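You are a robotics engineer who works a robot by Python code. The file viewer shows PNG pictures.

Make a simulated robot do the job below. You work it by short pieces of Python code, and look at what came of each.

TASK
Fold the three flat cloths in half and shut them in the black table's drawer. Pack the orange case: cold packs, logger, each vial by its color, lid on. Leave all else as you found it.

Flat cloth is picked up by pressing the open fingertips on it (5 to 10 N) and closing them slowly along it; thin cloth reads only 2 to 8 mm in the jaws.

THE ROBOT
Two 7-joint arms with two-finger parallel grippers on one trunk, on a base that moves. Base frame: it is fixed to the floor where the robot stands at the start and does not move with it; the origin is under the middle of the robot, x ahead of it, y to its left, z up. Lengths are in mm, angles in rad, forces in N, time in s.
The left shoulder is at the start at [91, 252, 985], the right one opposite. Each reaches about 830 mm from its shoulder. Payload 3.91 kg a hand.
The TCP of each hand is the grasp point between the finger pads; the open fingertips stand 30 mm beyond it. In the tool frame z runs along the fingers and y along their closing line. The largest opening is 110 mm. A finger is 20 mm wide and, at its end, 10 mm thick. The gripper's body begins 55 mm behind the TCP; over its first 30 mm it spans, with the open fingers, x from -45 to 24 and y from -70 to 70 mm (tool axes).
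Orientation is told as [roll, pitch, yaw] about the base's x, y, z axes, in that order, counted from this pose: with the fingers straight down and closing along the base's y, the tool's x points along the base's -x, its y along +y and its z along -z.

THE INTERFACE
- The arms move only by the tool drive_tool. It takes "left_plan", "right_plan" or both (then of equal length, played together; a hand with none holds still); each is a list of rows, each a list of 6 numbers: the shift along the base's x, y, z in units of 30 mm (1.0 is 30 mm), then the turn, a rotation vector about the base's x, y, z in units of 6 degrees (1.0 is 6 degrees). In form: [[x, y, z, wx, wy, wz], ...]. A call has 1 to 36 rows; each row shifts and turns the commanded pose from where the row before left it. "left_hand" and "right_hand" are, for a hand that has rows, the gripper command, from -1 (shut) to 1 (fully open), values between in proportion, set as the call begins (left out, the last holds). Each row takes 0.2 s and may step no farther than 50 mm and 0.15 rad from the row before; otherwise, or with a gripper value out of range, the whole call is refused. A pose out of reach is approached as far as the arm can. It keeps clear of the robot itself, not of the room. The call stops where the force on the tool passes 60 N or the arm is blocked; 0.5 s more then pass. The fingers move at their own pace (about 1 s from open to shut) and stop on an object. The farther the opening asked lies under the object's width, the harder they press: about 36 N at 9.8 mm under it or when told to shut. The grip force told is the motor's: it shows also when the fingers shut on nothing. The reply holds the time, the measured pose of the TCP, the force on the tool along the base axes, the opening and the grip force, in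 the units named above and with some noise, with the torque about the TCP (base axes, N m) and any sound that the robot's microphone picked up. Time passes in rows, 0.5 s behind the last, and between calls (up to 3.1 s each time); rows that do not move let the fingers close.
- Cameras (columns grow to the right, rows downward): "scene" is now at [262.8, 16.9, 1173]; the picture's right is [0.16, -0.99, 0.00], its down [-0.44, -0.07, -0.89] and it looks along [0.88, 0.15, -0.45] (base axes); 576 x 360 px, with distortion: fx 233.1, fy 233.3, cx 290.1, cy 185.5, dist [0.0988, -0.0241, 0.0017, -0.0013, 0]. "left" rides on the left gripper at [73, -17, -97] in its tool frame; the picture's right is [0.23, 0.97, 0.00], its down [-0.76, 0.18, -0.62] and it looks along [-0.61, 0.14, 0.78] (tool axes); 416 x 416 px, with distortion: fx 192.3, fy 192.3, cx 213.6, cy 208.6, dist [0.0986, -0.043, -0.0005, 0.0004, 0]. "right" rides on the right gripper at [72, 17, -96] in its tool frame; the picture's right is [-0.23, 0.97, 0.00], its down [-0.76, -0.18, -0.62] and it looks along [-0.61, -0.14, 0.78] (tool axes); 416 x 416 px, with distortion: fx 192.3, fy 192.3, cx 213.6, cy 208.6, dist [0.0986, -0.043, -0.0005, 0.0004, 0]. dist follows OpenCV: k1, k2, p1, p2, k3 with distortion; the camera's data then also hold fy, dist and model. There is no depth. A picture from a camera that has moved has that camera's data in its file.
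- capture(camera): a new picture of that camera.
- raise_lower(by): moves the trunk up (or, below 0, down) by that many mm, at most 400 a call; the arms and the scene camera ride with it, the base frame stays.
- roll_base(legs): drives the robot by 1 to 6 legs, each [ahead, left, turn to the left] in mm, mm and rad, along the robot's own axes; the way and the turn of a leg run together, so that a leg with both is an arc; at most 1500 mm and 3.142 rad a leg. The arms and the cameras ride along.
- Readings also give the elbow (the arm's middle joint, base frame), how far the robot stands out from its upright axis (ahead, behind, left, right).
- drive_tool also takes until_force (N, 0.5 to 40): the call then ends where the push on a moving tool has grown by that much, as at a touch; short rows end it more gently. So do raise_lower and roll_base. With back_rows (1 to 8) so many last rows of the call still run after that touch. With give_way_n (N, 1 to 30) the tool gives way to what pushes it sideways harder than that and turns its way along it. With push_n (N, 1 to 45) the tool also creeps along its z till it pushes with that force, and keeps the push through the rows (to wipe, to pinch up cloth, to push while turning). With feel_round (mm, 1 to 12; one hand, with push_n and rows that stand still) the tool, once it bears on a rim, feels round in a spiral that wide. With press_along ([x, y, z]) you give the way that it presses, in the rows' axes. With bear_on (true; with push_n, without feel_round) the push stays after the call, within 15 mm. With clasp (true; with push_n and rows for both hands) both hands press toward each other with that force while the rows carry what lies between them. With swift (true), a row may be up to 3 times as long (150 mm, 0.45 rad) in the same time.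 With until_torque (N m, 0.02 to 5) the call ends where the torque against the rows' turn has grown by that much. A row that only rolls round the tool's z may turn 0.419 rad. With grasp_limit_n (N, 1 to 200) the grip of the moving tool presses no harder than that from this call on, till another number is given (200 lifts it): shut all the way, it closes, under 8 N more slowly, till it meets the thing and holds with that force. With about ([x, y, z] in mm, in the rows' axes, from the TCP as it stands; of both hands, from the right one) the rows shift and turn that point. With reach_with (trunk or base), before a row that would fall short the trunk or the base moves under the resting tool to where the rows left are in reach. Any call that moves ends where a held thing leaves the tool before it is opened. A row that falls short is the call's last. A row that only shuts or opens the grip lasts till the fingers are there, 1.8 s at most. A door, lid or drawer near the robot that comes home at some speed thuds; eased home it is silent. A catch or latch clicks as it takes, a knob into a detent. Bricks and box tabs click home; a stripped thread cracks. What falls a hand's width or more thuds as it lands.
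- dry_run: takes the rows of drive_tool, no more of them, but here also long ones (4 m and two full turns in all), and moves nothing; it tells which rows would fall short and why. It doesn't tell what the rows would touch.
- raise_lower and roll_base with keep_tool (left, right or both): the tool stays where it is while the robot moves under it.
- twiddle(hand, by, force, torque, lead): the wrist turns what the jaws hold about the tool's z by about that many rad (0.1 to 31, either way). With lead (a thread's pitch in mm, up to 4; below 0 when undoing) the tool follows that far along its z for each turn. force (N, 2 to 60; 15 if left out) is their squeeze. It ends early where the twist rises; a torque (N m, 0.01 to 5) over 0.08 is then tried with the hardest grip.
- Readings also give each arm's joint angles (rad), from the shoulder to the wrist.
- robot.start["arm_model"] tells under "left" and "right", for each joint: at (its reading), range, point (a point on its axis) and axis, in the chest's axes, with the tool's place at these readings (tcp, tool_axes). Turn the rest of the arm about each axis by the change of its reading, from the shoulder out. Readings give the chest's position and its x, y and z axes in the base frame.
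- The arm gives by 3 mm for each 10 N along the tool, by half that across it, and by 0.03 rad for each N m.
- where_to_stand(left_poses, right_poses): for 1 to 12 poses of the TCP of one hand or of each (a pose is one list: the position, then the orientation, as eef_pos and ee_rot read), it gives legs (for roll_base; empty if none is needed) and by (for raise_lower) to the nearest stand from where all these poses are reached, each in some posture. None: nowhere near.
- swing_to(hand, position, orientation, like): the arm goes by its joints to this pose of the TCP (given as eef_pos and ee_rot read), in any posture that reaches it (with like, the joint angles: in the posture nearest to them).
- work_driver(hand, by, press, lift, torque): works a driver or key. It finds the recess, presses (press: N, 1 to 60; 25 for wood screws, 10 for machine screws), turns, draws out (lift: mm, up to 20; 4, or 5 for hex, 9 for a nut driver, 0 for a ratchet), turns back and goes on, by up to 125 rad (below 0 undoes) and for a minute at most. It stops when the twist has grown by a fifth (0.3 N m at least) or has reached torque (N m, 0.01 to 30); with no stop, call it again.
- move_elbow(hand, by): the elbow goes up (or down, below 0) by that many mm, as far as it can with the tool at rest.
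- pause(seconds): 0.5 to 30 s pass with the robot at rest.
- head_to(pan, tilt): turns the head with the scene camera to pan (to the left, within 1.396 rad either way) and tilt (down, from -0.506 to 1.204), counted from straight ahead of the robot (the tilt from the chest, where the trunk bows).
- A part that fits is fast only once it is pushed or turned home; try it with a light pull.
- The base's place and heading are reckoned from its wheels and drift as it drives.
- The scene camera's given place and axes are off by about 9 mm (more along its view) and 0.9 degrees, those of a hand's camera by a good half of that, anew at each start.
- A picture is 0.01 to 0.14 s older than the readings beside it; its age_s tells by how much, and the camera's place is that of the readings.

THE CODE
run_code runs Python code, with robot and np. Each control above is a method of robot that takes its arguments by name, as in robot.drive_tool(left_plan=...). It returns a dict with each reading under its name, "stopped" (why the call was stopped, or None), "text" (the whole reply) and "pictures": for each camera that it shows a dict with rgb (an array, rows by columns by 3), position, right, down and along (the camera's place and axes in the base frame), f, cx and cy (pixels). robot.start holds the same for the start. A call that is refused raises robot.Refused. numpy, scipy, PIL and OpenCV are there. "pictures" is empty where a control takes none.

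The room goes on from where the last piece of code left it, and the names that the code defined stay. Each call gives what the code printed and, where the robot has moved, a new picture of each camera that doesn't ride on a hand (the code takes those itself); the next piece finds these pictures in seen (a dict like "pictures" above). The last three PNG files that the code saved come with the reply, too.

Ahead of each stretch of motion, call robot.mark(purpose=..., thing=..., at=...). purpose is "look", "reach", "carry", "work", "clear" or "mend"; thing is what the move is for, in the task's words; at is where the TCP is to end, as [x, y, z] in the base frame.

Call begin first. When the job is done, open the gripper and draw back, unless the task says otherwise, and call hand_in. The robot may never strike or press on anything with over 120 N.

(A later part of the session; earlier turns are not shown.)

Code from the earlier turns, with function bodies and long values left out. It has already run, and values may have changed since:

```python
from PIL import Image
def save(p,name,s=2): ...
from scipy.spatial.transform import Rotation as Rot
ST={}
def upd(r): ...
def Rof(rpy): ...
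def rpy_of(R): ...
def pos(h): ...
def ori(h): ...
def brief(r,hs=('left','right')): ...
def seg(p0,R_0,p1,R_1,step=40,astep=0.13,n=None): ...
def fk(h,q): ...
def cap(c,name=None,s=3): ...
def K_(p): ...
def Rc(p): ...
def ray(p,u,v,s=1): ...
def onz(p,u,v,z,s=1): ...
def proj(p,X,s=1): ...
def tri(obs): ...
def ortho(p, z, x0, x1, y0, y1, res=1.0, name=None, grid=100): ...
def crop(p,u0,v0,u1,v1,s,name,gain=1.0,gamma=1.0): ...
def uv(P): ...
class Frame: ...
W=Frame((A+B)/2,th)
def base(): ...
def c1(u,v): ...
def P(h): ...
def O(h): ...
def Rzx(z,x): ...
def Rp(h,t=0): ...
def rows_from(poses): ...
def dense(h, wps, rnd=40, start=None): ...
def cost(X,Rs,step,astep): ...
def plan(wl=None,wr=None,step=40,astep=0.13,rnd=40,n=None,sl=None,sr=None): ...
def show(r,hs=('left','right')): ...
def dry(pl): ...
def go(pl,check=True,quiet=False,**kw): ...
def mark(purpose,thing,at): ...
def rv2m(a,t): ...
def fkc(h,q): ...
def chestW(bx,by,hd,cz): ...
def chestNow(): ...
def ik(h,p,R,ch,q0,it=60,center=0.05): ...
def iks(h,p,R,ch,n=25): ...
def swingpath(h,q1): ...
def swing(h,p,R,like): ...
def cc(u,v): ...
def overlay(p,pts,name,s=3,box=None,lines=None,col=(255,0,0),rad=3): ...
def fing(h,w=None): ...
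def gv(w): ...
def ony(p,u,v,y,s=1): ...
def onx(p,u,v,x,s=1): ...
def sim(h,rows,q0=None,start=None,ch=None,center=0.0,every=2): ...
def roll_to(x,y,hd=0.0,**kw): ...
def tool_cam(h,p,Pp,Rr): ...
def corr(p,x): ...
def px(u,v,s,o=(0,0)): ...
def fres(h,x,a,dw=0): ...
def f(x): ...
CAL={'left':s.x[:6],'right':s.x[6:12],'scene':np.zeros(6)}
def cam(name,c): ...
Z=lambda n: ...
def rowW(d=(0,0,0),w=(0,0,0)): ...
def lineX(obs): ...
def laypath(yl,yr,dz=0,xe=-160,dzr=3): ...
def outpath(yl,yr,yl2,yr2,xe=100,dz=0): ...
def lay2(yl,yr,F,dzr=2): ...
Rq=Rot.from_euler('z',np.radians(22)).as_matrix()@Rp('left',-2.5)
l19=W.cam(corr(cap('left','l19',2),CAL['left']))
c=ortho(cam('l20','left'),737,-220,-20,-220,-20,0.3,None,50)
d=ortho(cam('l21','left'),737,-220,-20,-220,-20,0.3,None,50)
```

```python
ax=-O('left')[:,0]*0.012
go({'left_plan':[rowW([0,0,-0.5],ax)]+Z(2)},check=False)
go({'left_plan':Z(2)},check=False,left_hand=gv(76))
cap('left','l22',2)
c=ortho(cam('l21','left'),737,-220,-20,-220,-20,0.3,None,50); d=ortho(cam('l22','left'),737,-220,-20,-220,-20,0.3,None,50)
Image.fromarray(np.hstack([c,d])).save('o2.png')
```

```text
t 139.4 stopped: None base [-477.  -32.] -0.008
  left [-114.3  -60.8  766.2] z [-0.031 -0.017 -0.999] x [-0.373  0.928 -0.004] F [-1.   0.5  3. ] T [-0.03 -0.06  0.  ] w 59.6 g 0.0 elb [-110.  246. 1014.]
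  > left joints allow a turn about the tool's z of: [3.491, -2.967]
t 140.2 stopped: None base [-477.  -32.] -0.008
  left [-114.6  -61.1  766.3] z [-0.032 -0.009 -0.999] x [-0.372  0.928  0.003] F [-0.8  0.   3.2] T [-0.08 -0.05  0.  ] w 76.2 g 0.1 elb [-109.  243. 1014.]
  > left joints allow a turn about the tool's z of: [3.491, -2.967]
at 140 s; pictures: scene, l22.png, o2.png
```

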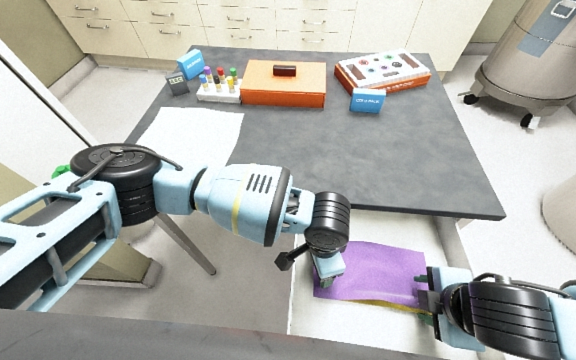

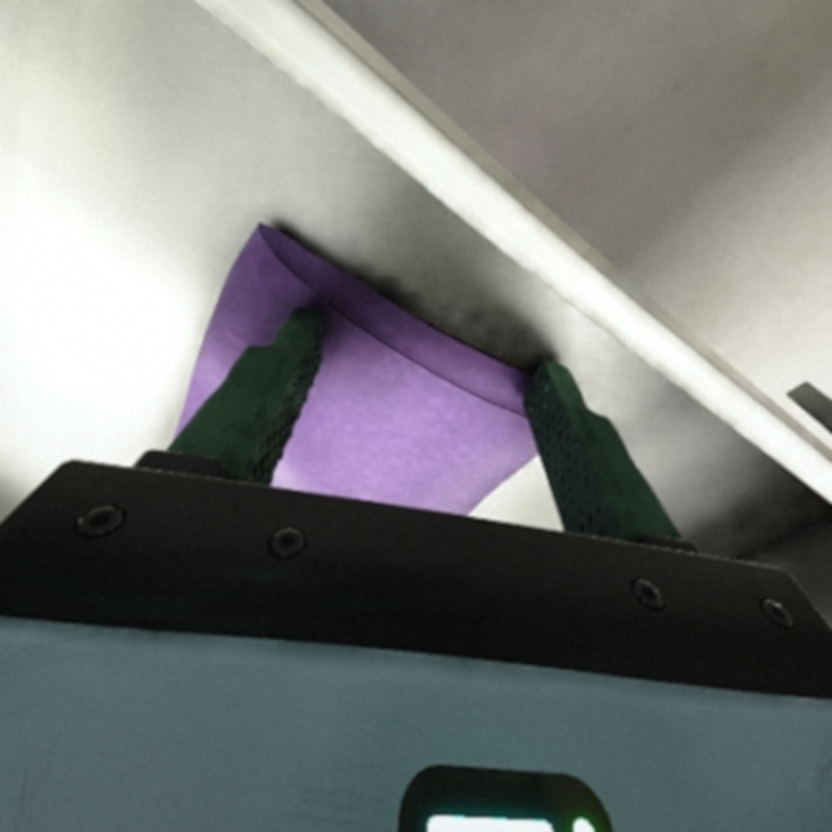

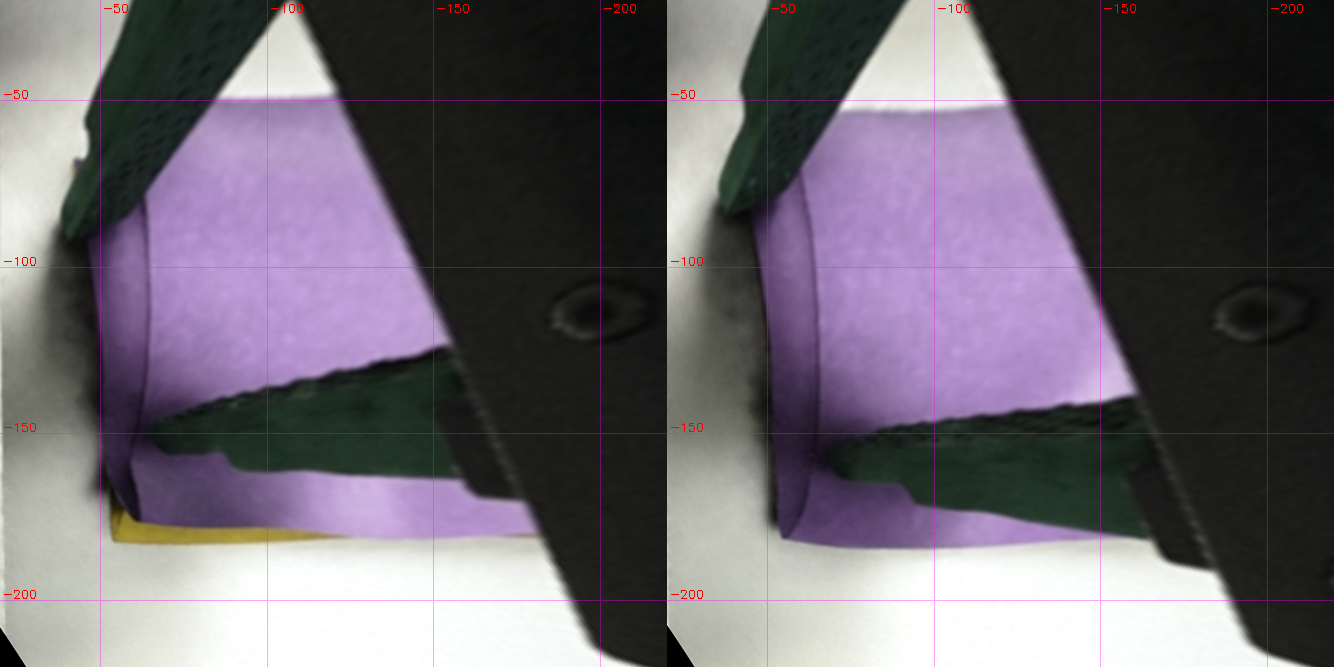

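```python
mark('clear','purple cloth',[-60,-250,900])
pL=P('left')
def Ft(h,x,y,z,t): return (np.array([x,y,z])-30*Rp(h,t)[:,2],Rp(h,t))
wl=[(pL+[0,0,40],None),Ft('left',-85,-45,860,3),Ft('left',-25,40,930,2),Ft('left',63,200,970,0)]
wr=[Ft('right',-152,-278,785,14),Ft('right',-90,-255,860,8),Ft('right',-25,-160,930,3),Ft('right',63,10,970,0)]
pl=plan(wl,wr,step=35); t=dry(pl); print(len(pl['left_plan']),t)
if 'every row' in t:
    mark('reach','white cloth',[63,10,1000])
    go(pl,check=False); print(ST['left_joint angles'],ST['right_joint angles'],ST['stands out'])
    cap('scene','sF15'); s=cam('sF15','scene')
    ortho(s,738,-260,0,-380,0,0.35,'o2',50)
    print(onz(s,425,845,0,3),onz(s,455,778,0,3))
```

```text
14 every row is in reach
t 143.6 stopped: None base [-477.  -32.] -0.008
  left [ 63.8 200.4 999.4] z [-0.005 -0.007 -1.   ] x [ 0.     1.    -0.007] F [-0.4  0.   0.2] T [-0.   -0.05  0.  ] w 76.4 g 0.0 elb [-150.  420. 1149.]
  right [ 62.4   8.9 999.8] z [-0.007 -0.003 -1.   ] x [-0.002 -1.     0.003] F [ 0.1 -0.2  0. ] T [0.03 0.01 0.  ] w 56.0 g 0.1 elb [ -87. -256. 1151.]
  > left joints allow a turn about the tool's z of: [2.269, -3.665]
  > right joints allow a turn about the tool's z of: [3.491, -2.443]
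[2.053, 0.738, -1.452, 1.621, 1.6, -1.698, -0.679] [2.053, -0.002, -1.435, 1.157, 1.538, -1.709, -0.415] [600.0, 290.0, 520.0, 310.0]
[-33.865 759.252   0.   ] [ 77.963 761.976   0.   ]
at 144 s; pictures: scene, sF15.png, o2.png
```

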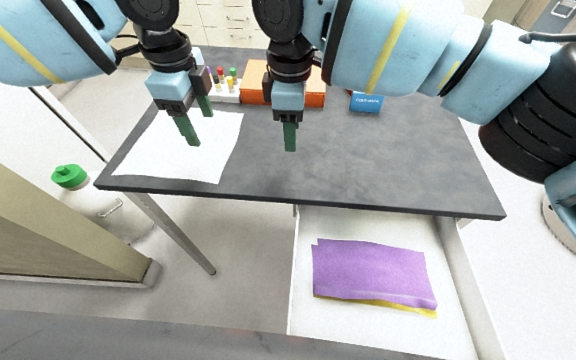

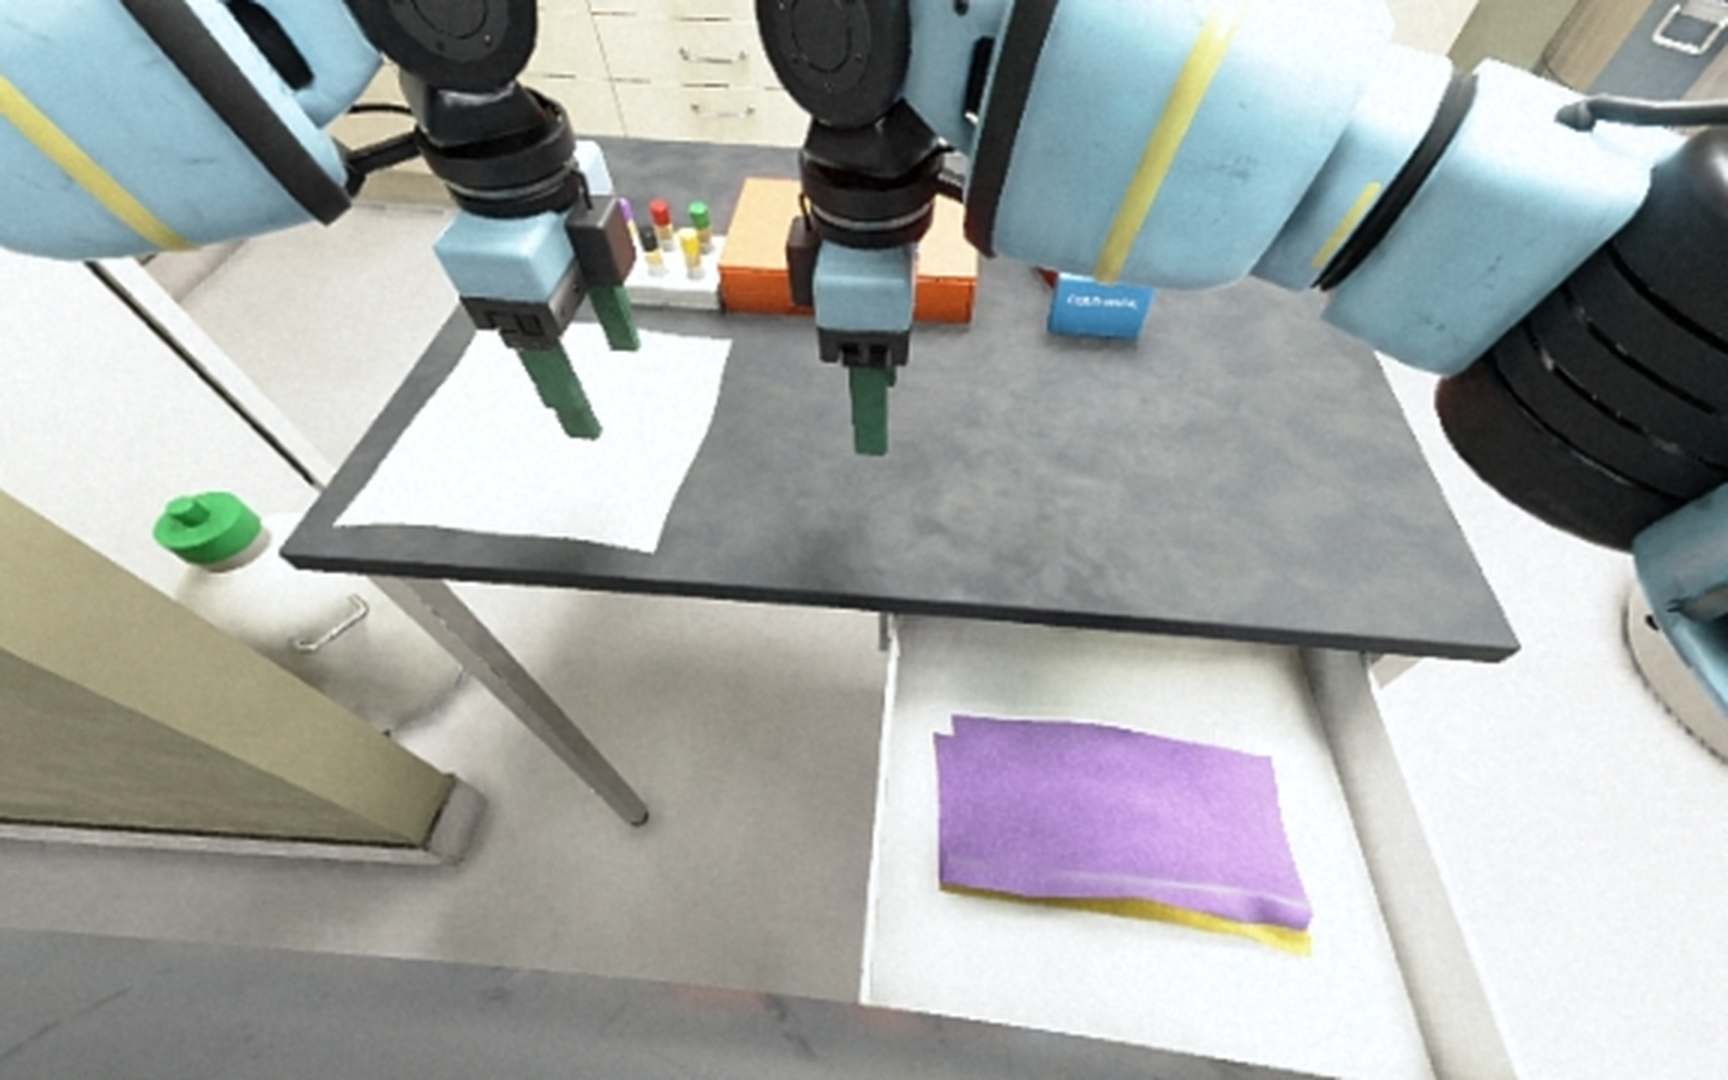

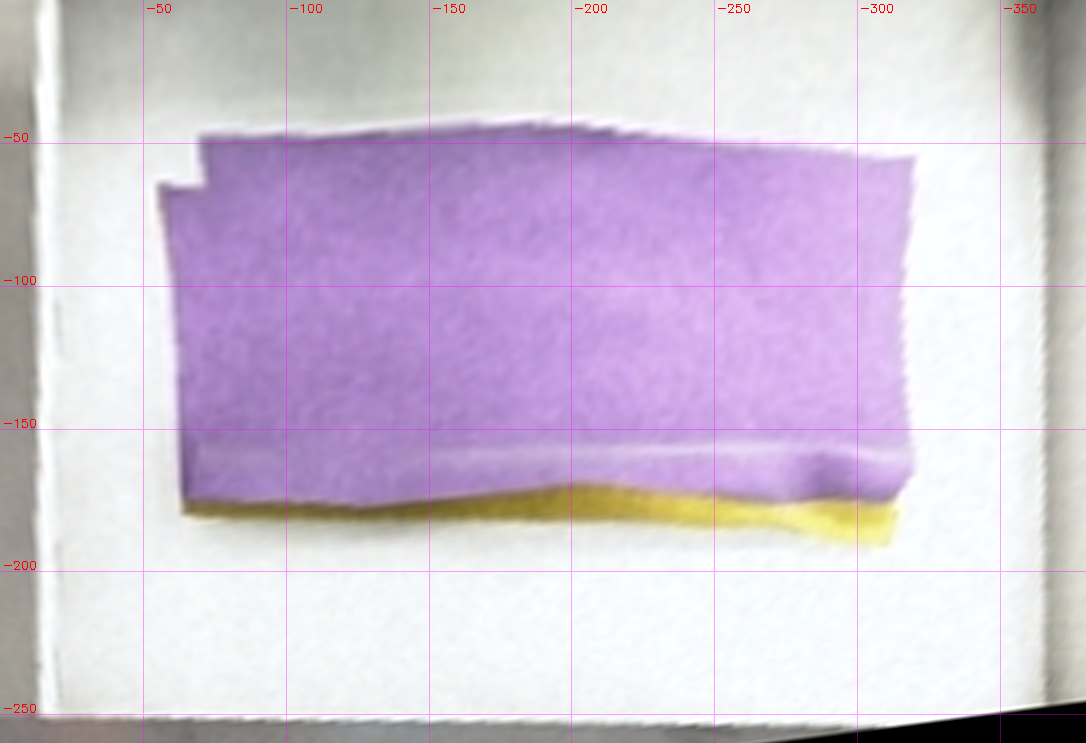

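```python
mark('reach','white cloth',[100,202,1000])
roll_to(-442,158)
cap('left','l23',2); cap('right','r23',2);
l=cam('l23','left'); r_=cam('r23','right')
a=ortho(l,849,-40,340,130,490,0.6,None,50); b=ortho(r_,852,-40,340,130,490,0.6,None,50)
Image.fromarray(np.hstack([a,b])).save('o1.png')
```

```text
t 145.8 stopped: None base [-446.  161.] -0.007
  left [ 97.5 393.6 998.7] z [-0.003 -0.009 -1.   ] x [-0.002  1.    -0.009] F [-0.3  0.5  0.1] T [-0.04 -0.03  0.  ] w 76.4 g 0.0 elb [-117.  611. 1149.]
  right [ 97.  202.8 999.4] z [-0.006 -0.004 -1.   ] x [-0.002 -1.     0.004] F [-0.2  0.3  0.1] T [-0.01 -0.03  0.  ] w 56.0 g 0.1 elb [ -53.  -65. 1150.]
at 146 s; pictures: scene, l23.png, r23.png, o1.png
```

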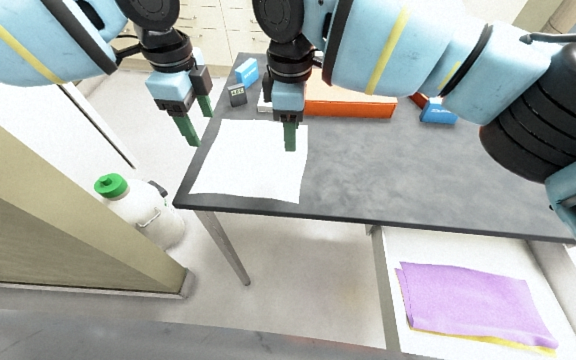

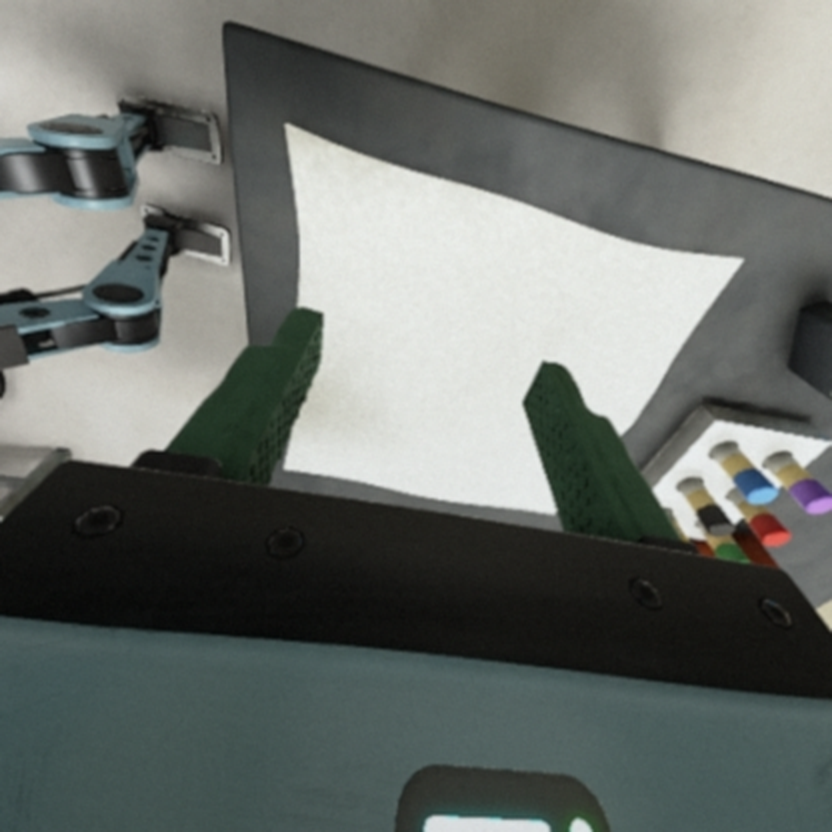

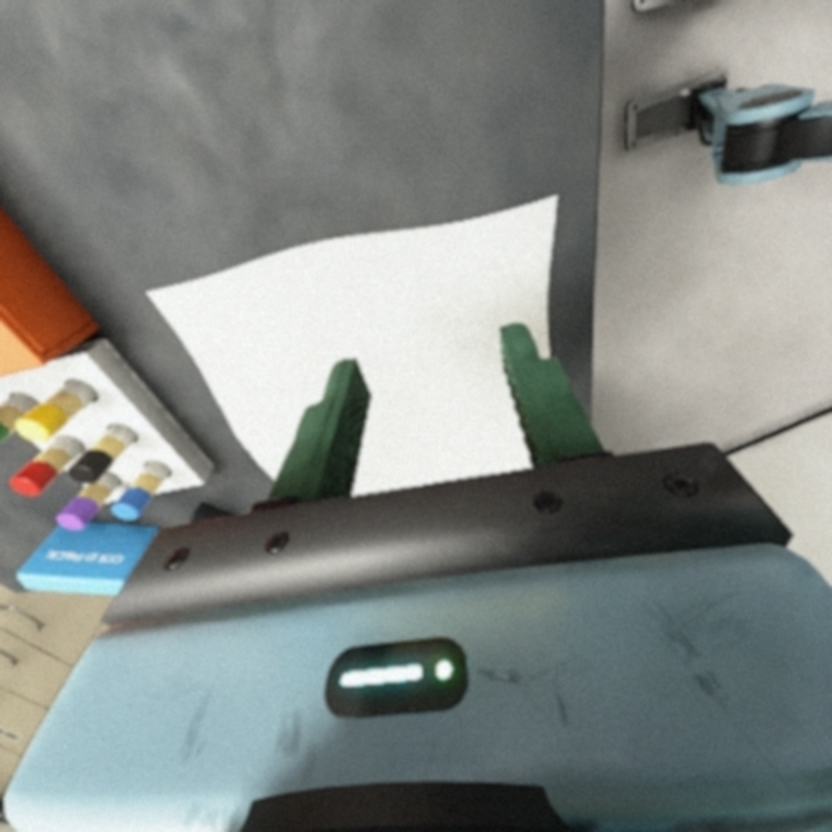

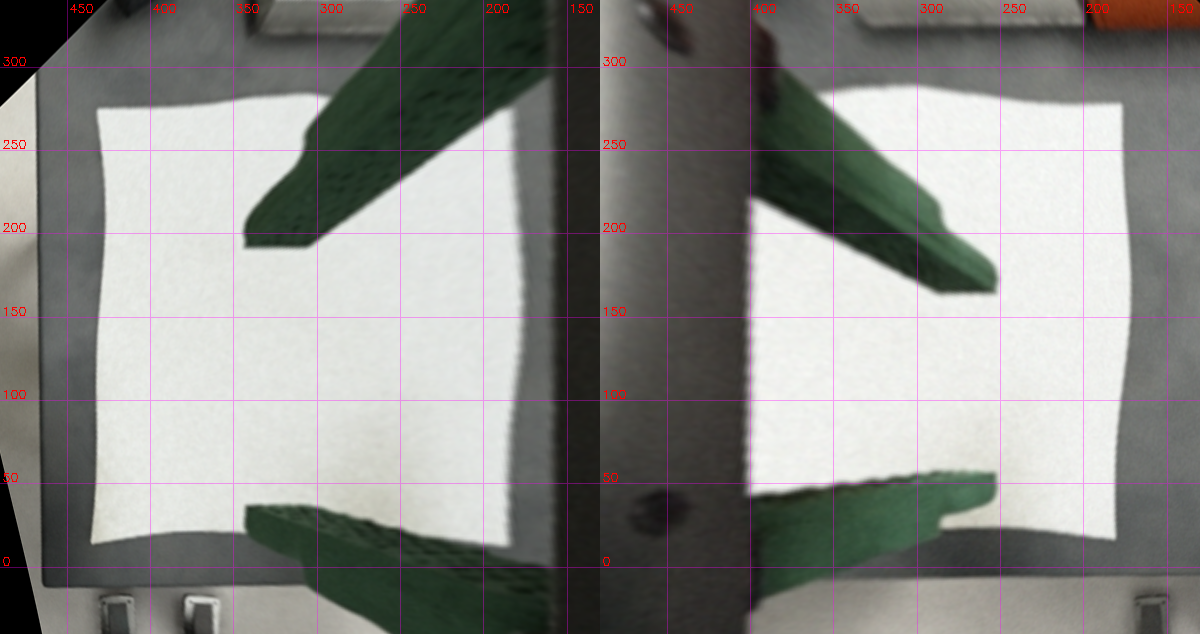

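```python
mark('reach','white cloth',[151,204,880])
pl=plan([([145,396,940],Rp('left',-0.5)),([150,397,889],None)],[([147,204,943],Rp('right',0.4)),([151.5,204,892],None)],step=30)
t=dry(pl); print(t)
if 'every row' in t:
    go(pl,check=False,left_hand=gv(56))
    mark('work','white cloth',[151,204,880])
    r=go({'left_plan':Z(6),'right_plan':Z(6)},check=False,push_n=7)
    cap('left','l24',2); cap('right','r24',2)
    a=ortho(cam('l24','left'),849,-40,340,130,490,0.6,None,50); b=ortho(cam('r24','right'),852,-40,340,130,490,0.6,None,50)
    Image.fromarray(np.hstack([a,b])).save('o1.png')
```

```text
every row is in reach
t 147.3 stopped: None base [-449.  160.] -0.006
  left [150.1 395.3 889.3] z [-0.008  0.003 -1.   ] x [-0.002  1.     0.003] F [-0.4 -0.1  0.1] T [ 0.02 -0.05  0.  ] w 55.6 g 0.1 elb [ -96.  577. 1102.]
  right [151.8 202.7 892.1] z [ 0.005 -0.002 -1.   ] x [-0.002 -1.     0.002] F [-0.4 -0.2  0.2] T [ 0.03 -0.05  0.  ] w 56.0 g 0.0 elb [ -62.  -20. 1097.]
  > left joints allow a turn about the tool's z of: [2.094, -3.84]
  > right joints allow a turn about the tool's z of: [3.665, -2.269]
t 148.9 stopped: None base [-449.  160.] -0.006
  left [149.7 395.  879.5] z [-0.006  0.003 -1.   ] x [-0.002  1.     0.003] F [-0.5  1.2  8.3] T [ 0.05  0.01 -0.02] w 55.6 g 0.1 elb [ -96.  576. 1097.]
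  right [151.6 202.4 882.1] z [ 0.009 -0.    -1.   ] x [-0.002 -1.     0.   ] F [ 1.1 -0.4  8.6] T [-0.02  0.09  0.01] w 56.0 g 0.0 elb [ -63.  -19. 1092.]
  > left joints allow a turn about the tool's z of: [2.094, -3.84]
  > right joints allow a turn about the tool's z of: [3.665, -2.269]
at 149 s; pictures: scene, l24.png, r24.png, o1.png
```

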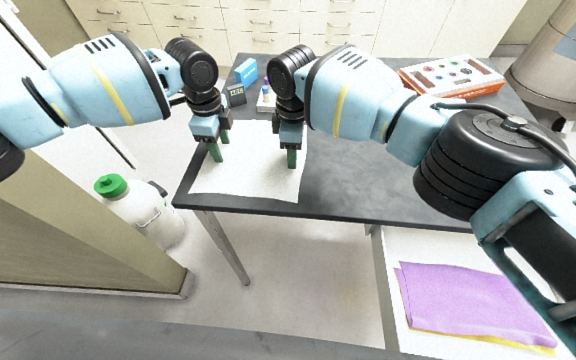

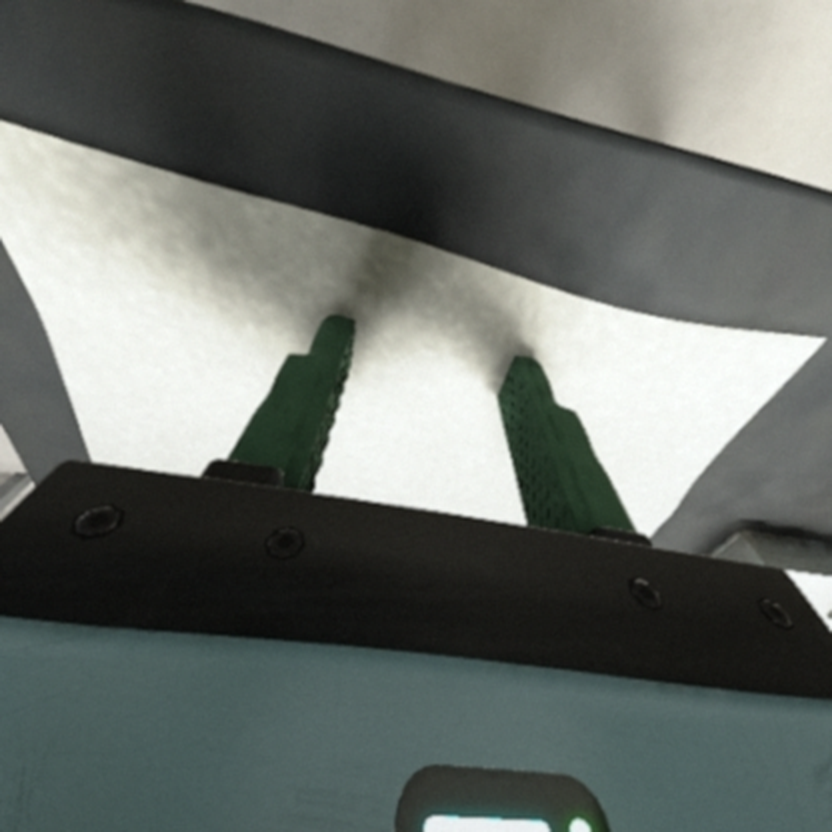

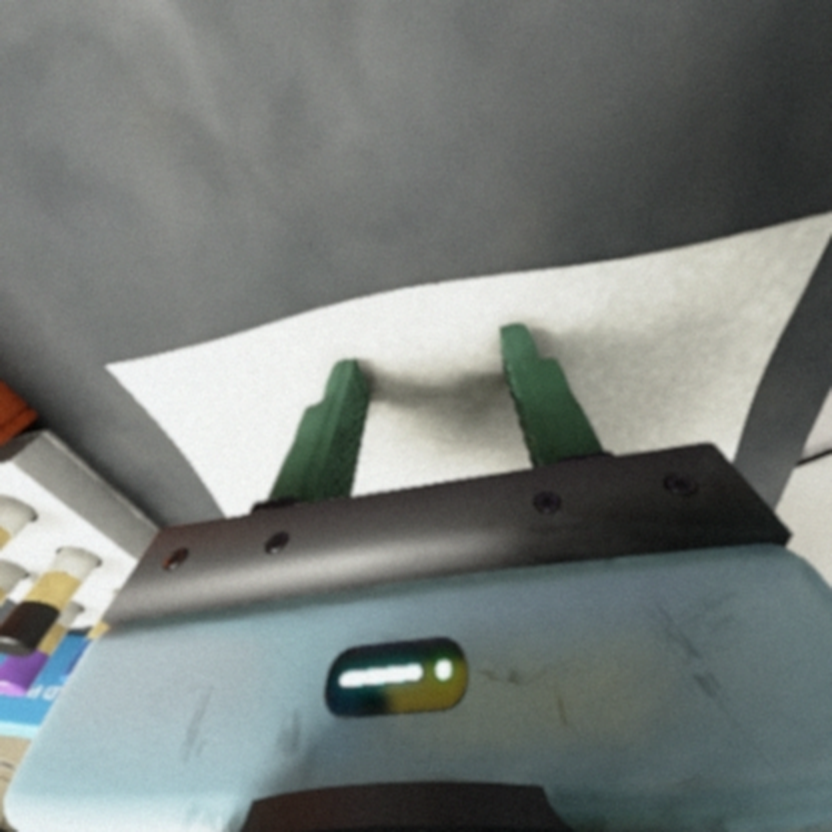

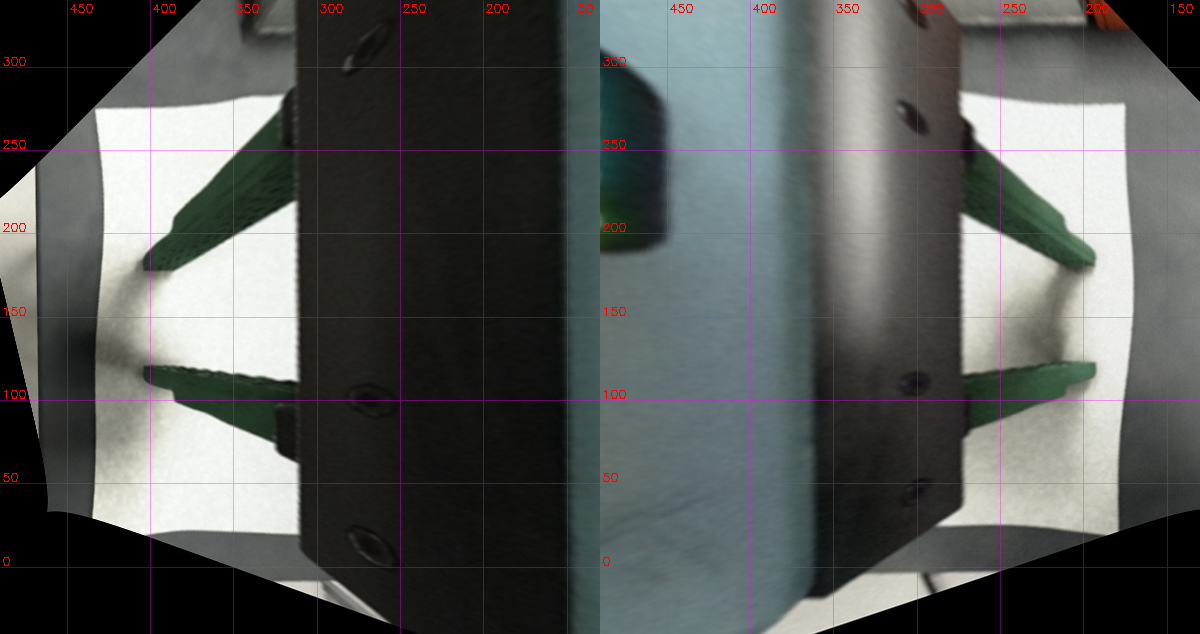

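```python
r=go({'left_plan':[rowW(w=[0,0.001,0])]+Z(4),'right_plan':[rowW(w=[0,0.004,0])]+Z(4)},check=False,push_n=7,left_hand=-1,right_hand=-1,grasp_limit_n=30)
cap('left','l25',2); cap('right','r25',2); p=cap('scene','sF16')
a=ortho(cam('l25','left'),849,-40,340,130,490,0.6,None,50); b=ortho(cam('r25','right'),852,-40,340,130,490,0.6,None,50)
Image.fromarray(np.hstack([a,b])).save('o1.png'); crop(p,180,115,330,215,10,'c1',gamma=3)
```

```text
t 150.7 stopped: None base [-449.  160.] -0.006
  left [149.5 394.5 879.5] z [-0.007 -0.002 -1.   ] x [ 0.     1.    -0.002] F [ 0.5 -0.5  6.5] T [-0.01 -0.04 -0.01] w 2.8 g 32.7 elb [ -96.  577. 1096.]
  right [151.2 202.2 882.1] z [ 0.007  0.005 -1.   ] x [-0.002 -1.    -0.005] F [-0.8 -0.6  8.6] T [0.   0.   0.06] w 7.2 g 18.9 elb [ -63.  -20. 1091.]
  > left joints allow a turn about the tool's z of: [2.094, -3.84]
  > right joints allow a turn about the tool's z of: [3.665, -2.269]
at 151 s; pictures: scene, sF16.png, o1.png, c1.png
```

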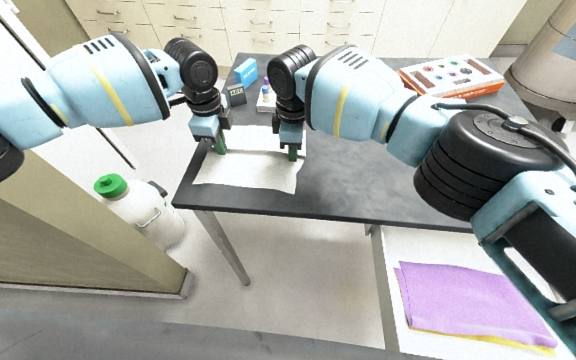

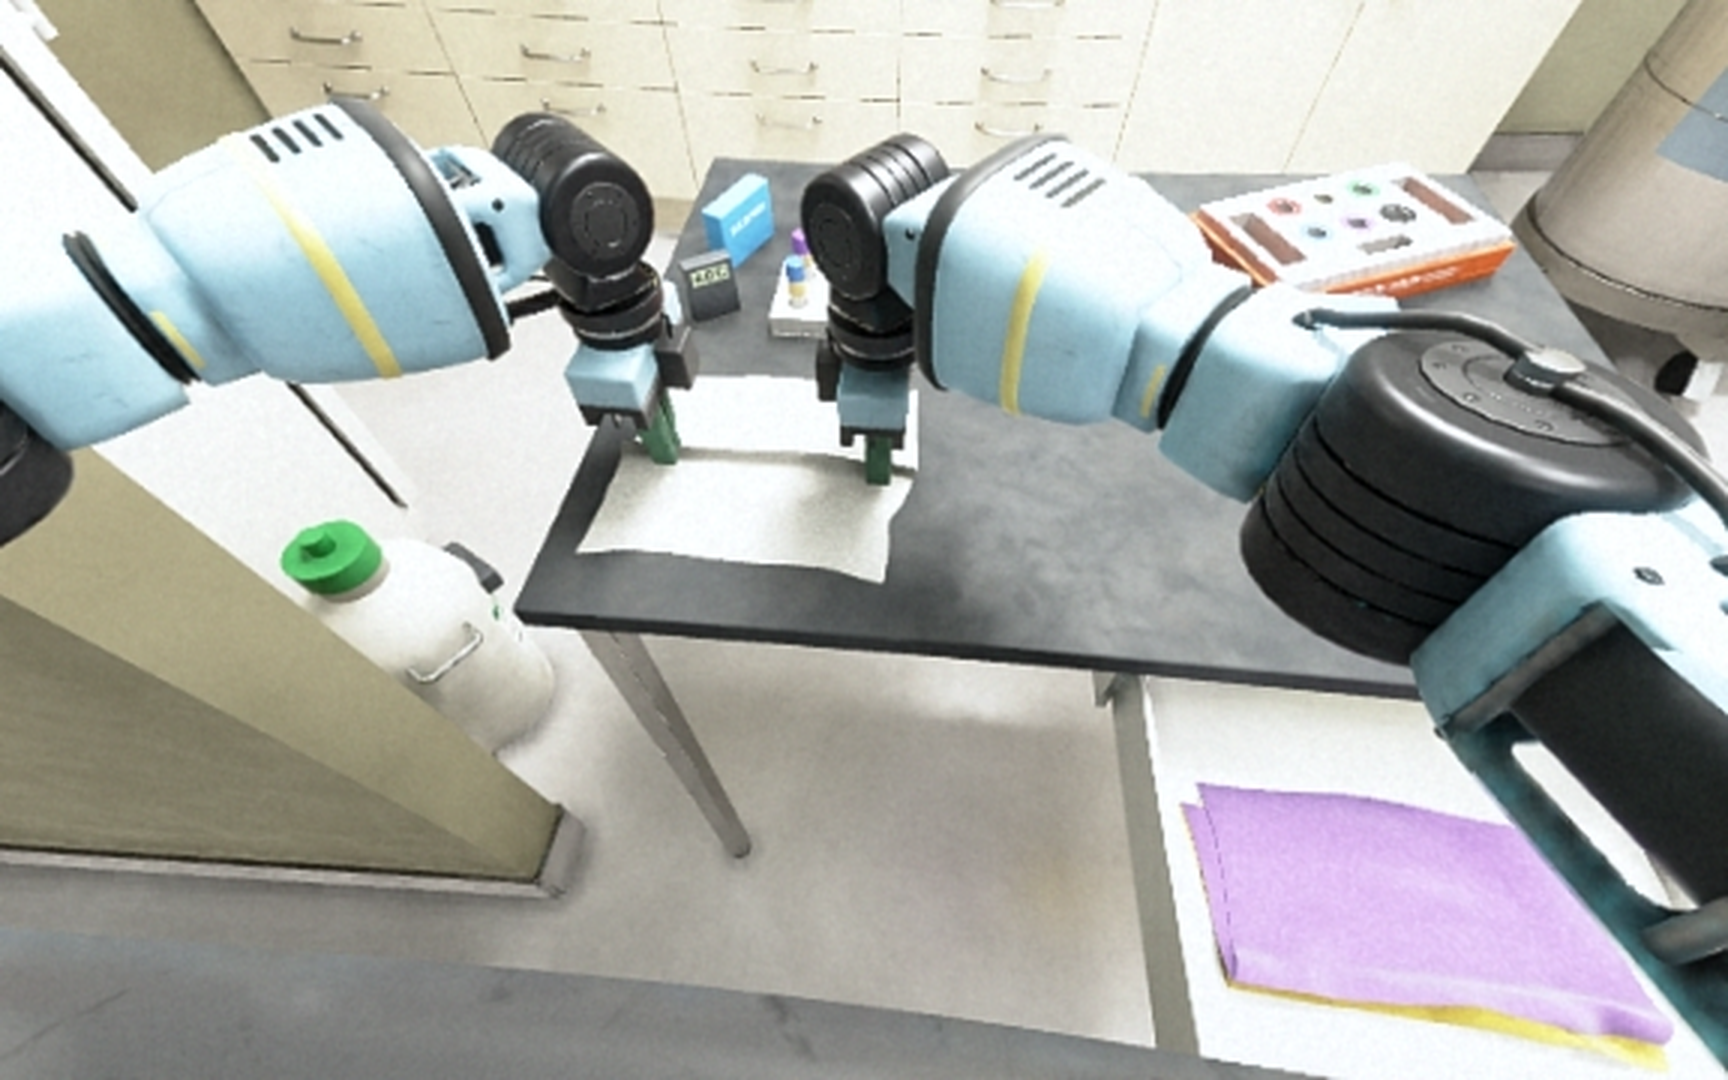

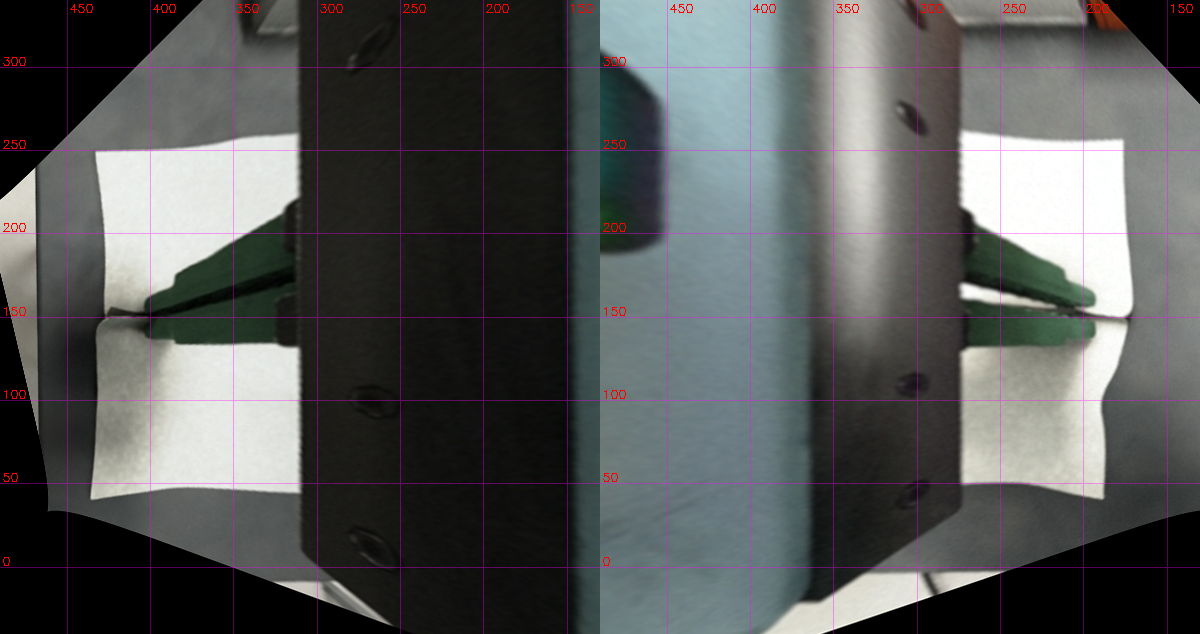

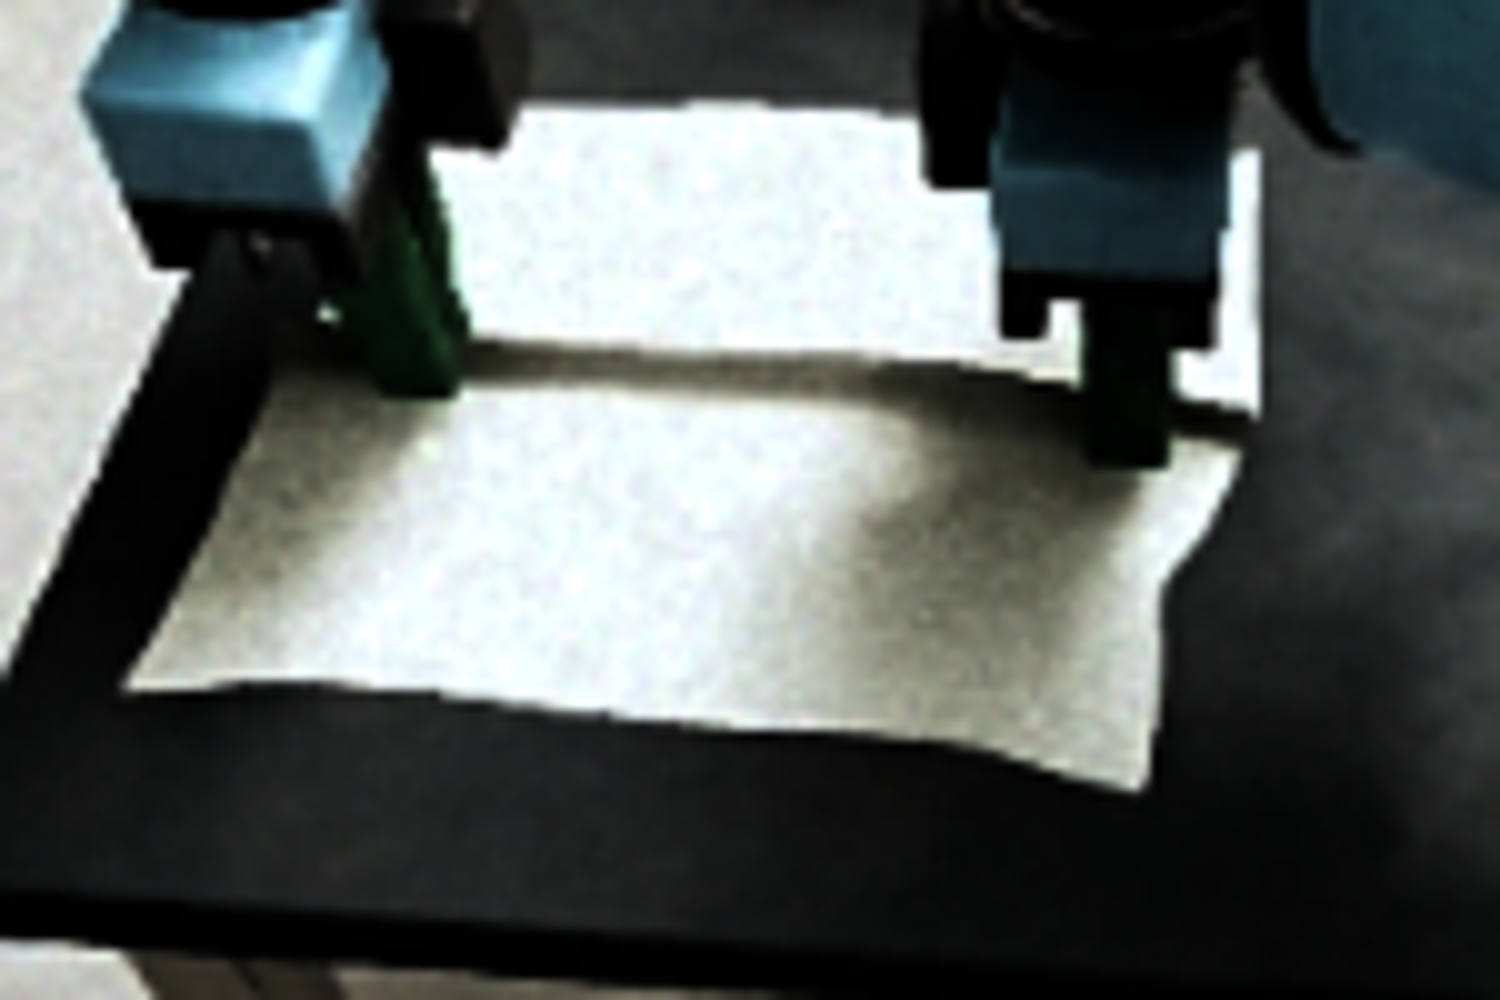

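```python
r=go({'left_plan':Z(3),'right_plan':Z(3)},check=False,left_hand=-1,right_hand=-1,grasp_limit_n=200)
```

```text
t 151.4 stopped: None base [-449.  160.] -0.006
  left [149.6 394.5 879.5] z [-0.009 -0.003 -1.   ] x [ 0.     1.    -0.003] F [-0.  -0.8  7.1] T [ 0.02 -0.04 -0.01] w 2.8 g 32.3 elb [ -96.  576. 1096.]
  right [151.2 202.3 882.1] z [ 0.005  0.005 -1.   ] x [ 0.    -1.    -0.005] F [-0.9 -0.9  8.4] T [-0.02  0.04  0.06] w 7.2 g 18.8 elb [ -63.  -20. 1091.]
  > left joints allow a turn about the tool's z of: [2.094, -3.84]
  > right joints allow a turn about the tool's z of: [3.665, -2.269]
at 151 s; pictures: scene
```

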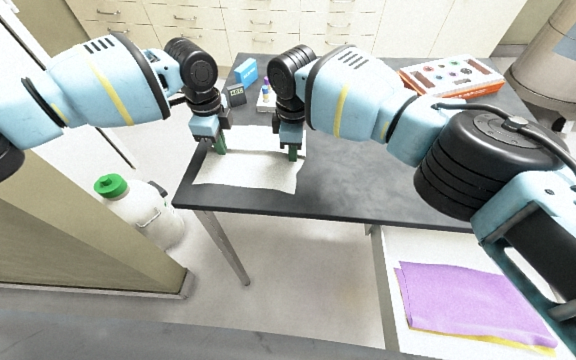

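```python
p=cap('right','r26',2); crop(p,160,120,280,250,9,'c1'); p=cap('left','l26',2); crop(p,160,120,280,250,9,'c2')
```

```text
at 151 s; pictures: c1.png, l26.png, c2.png
```

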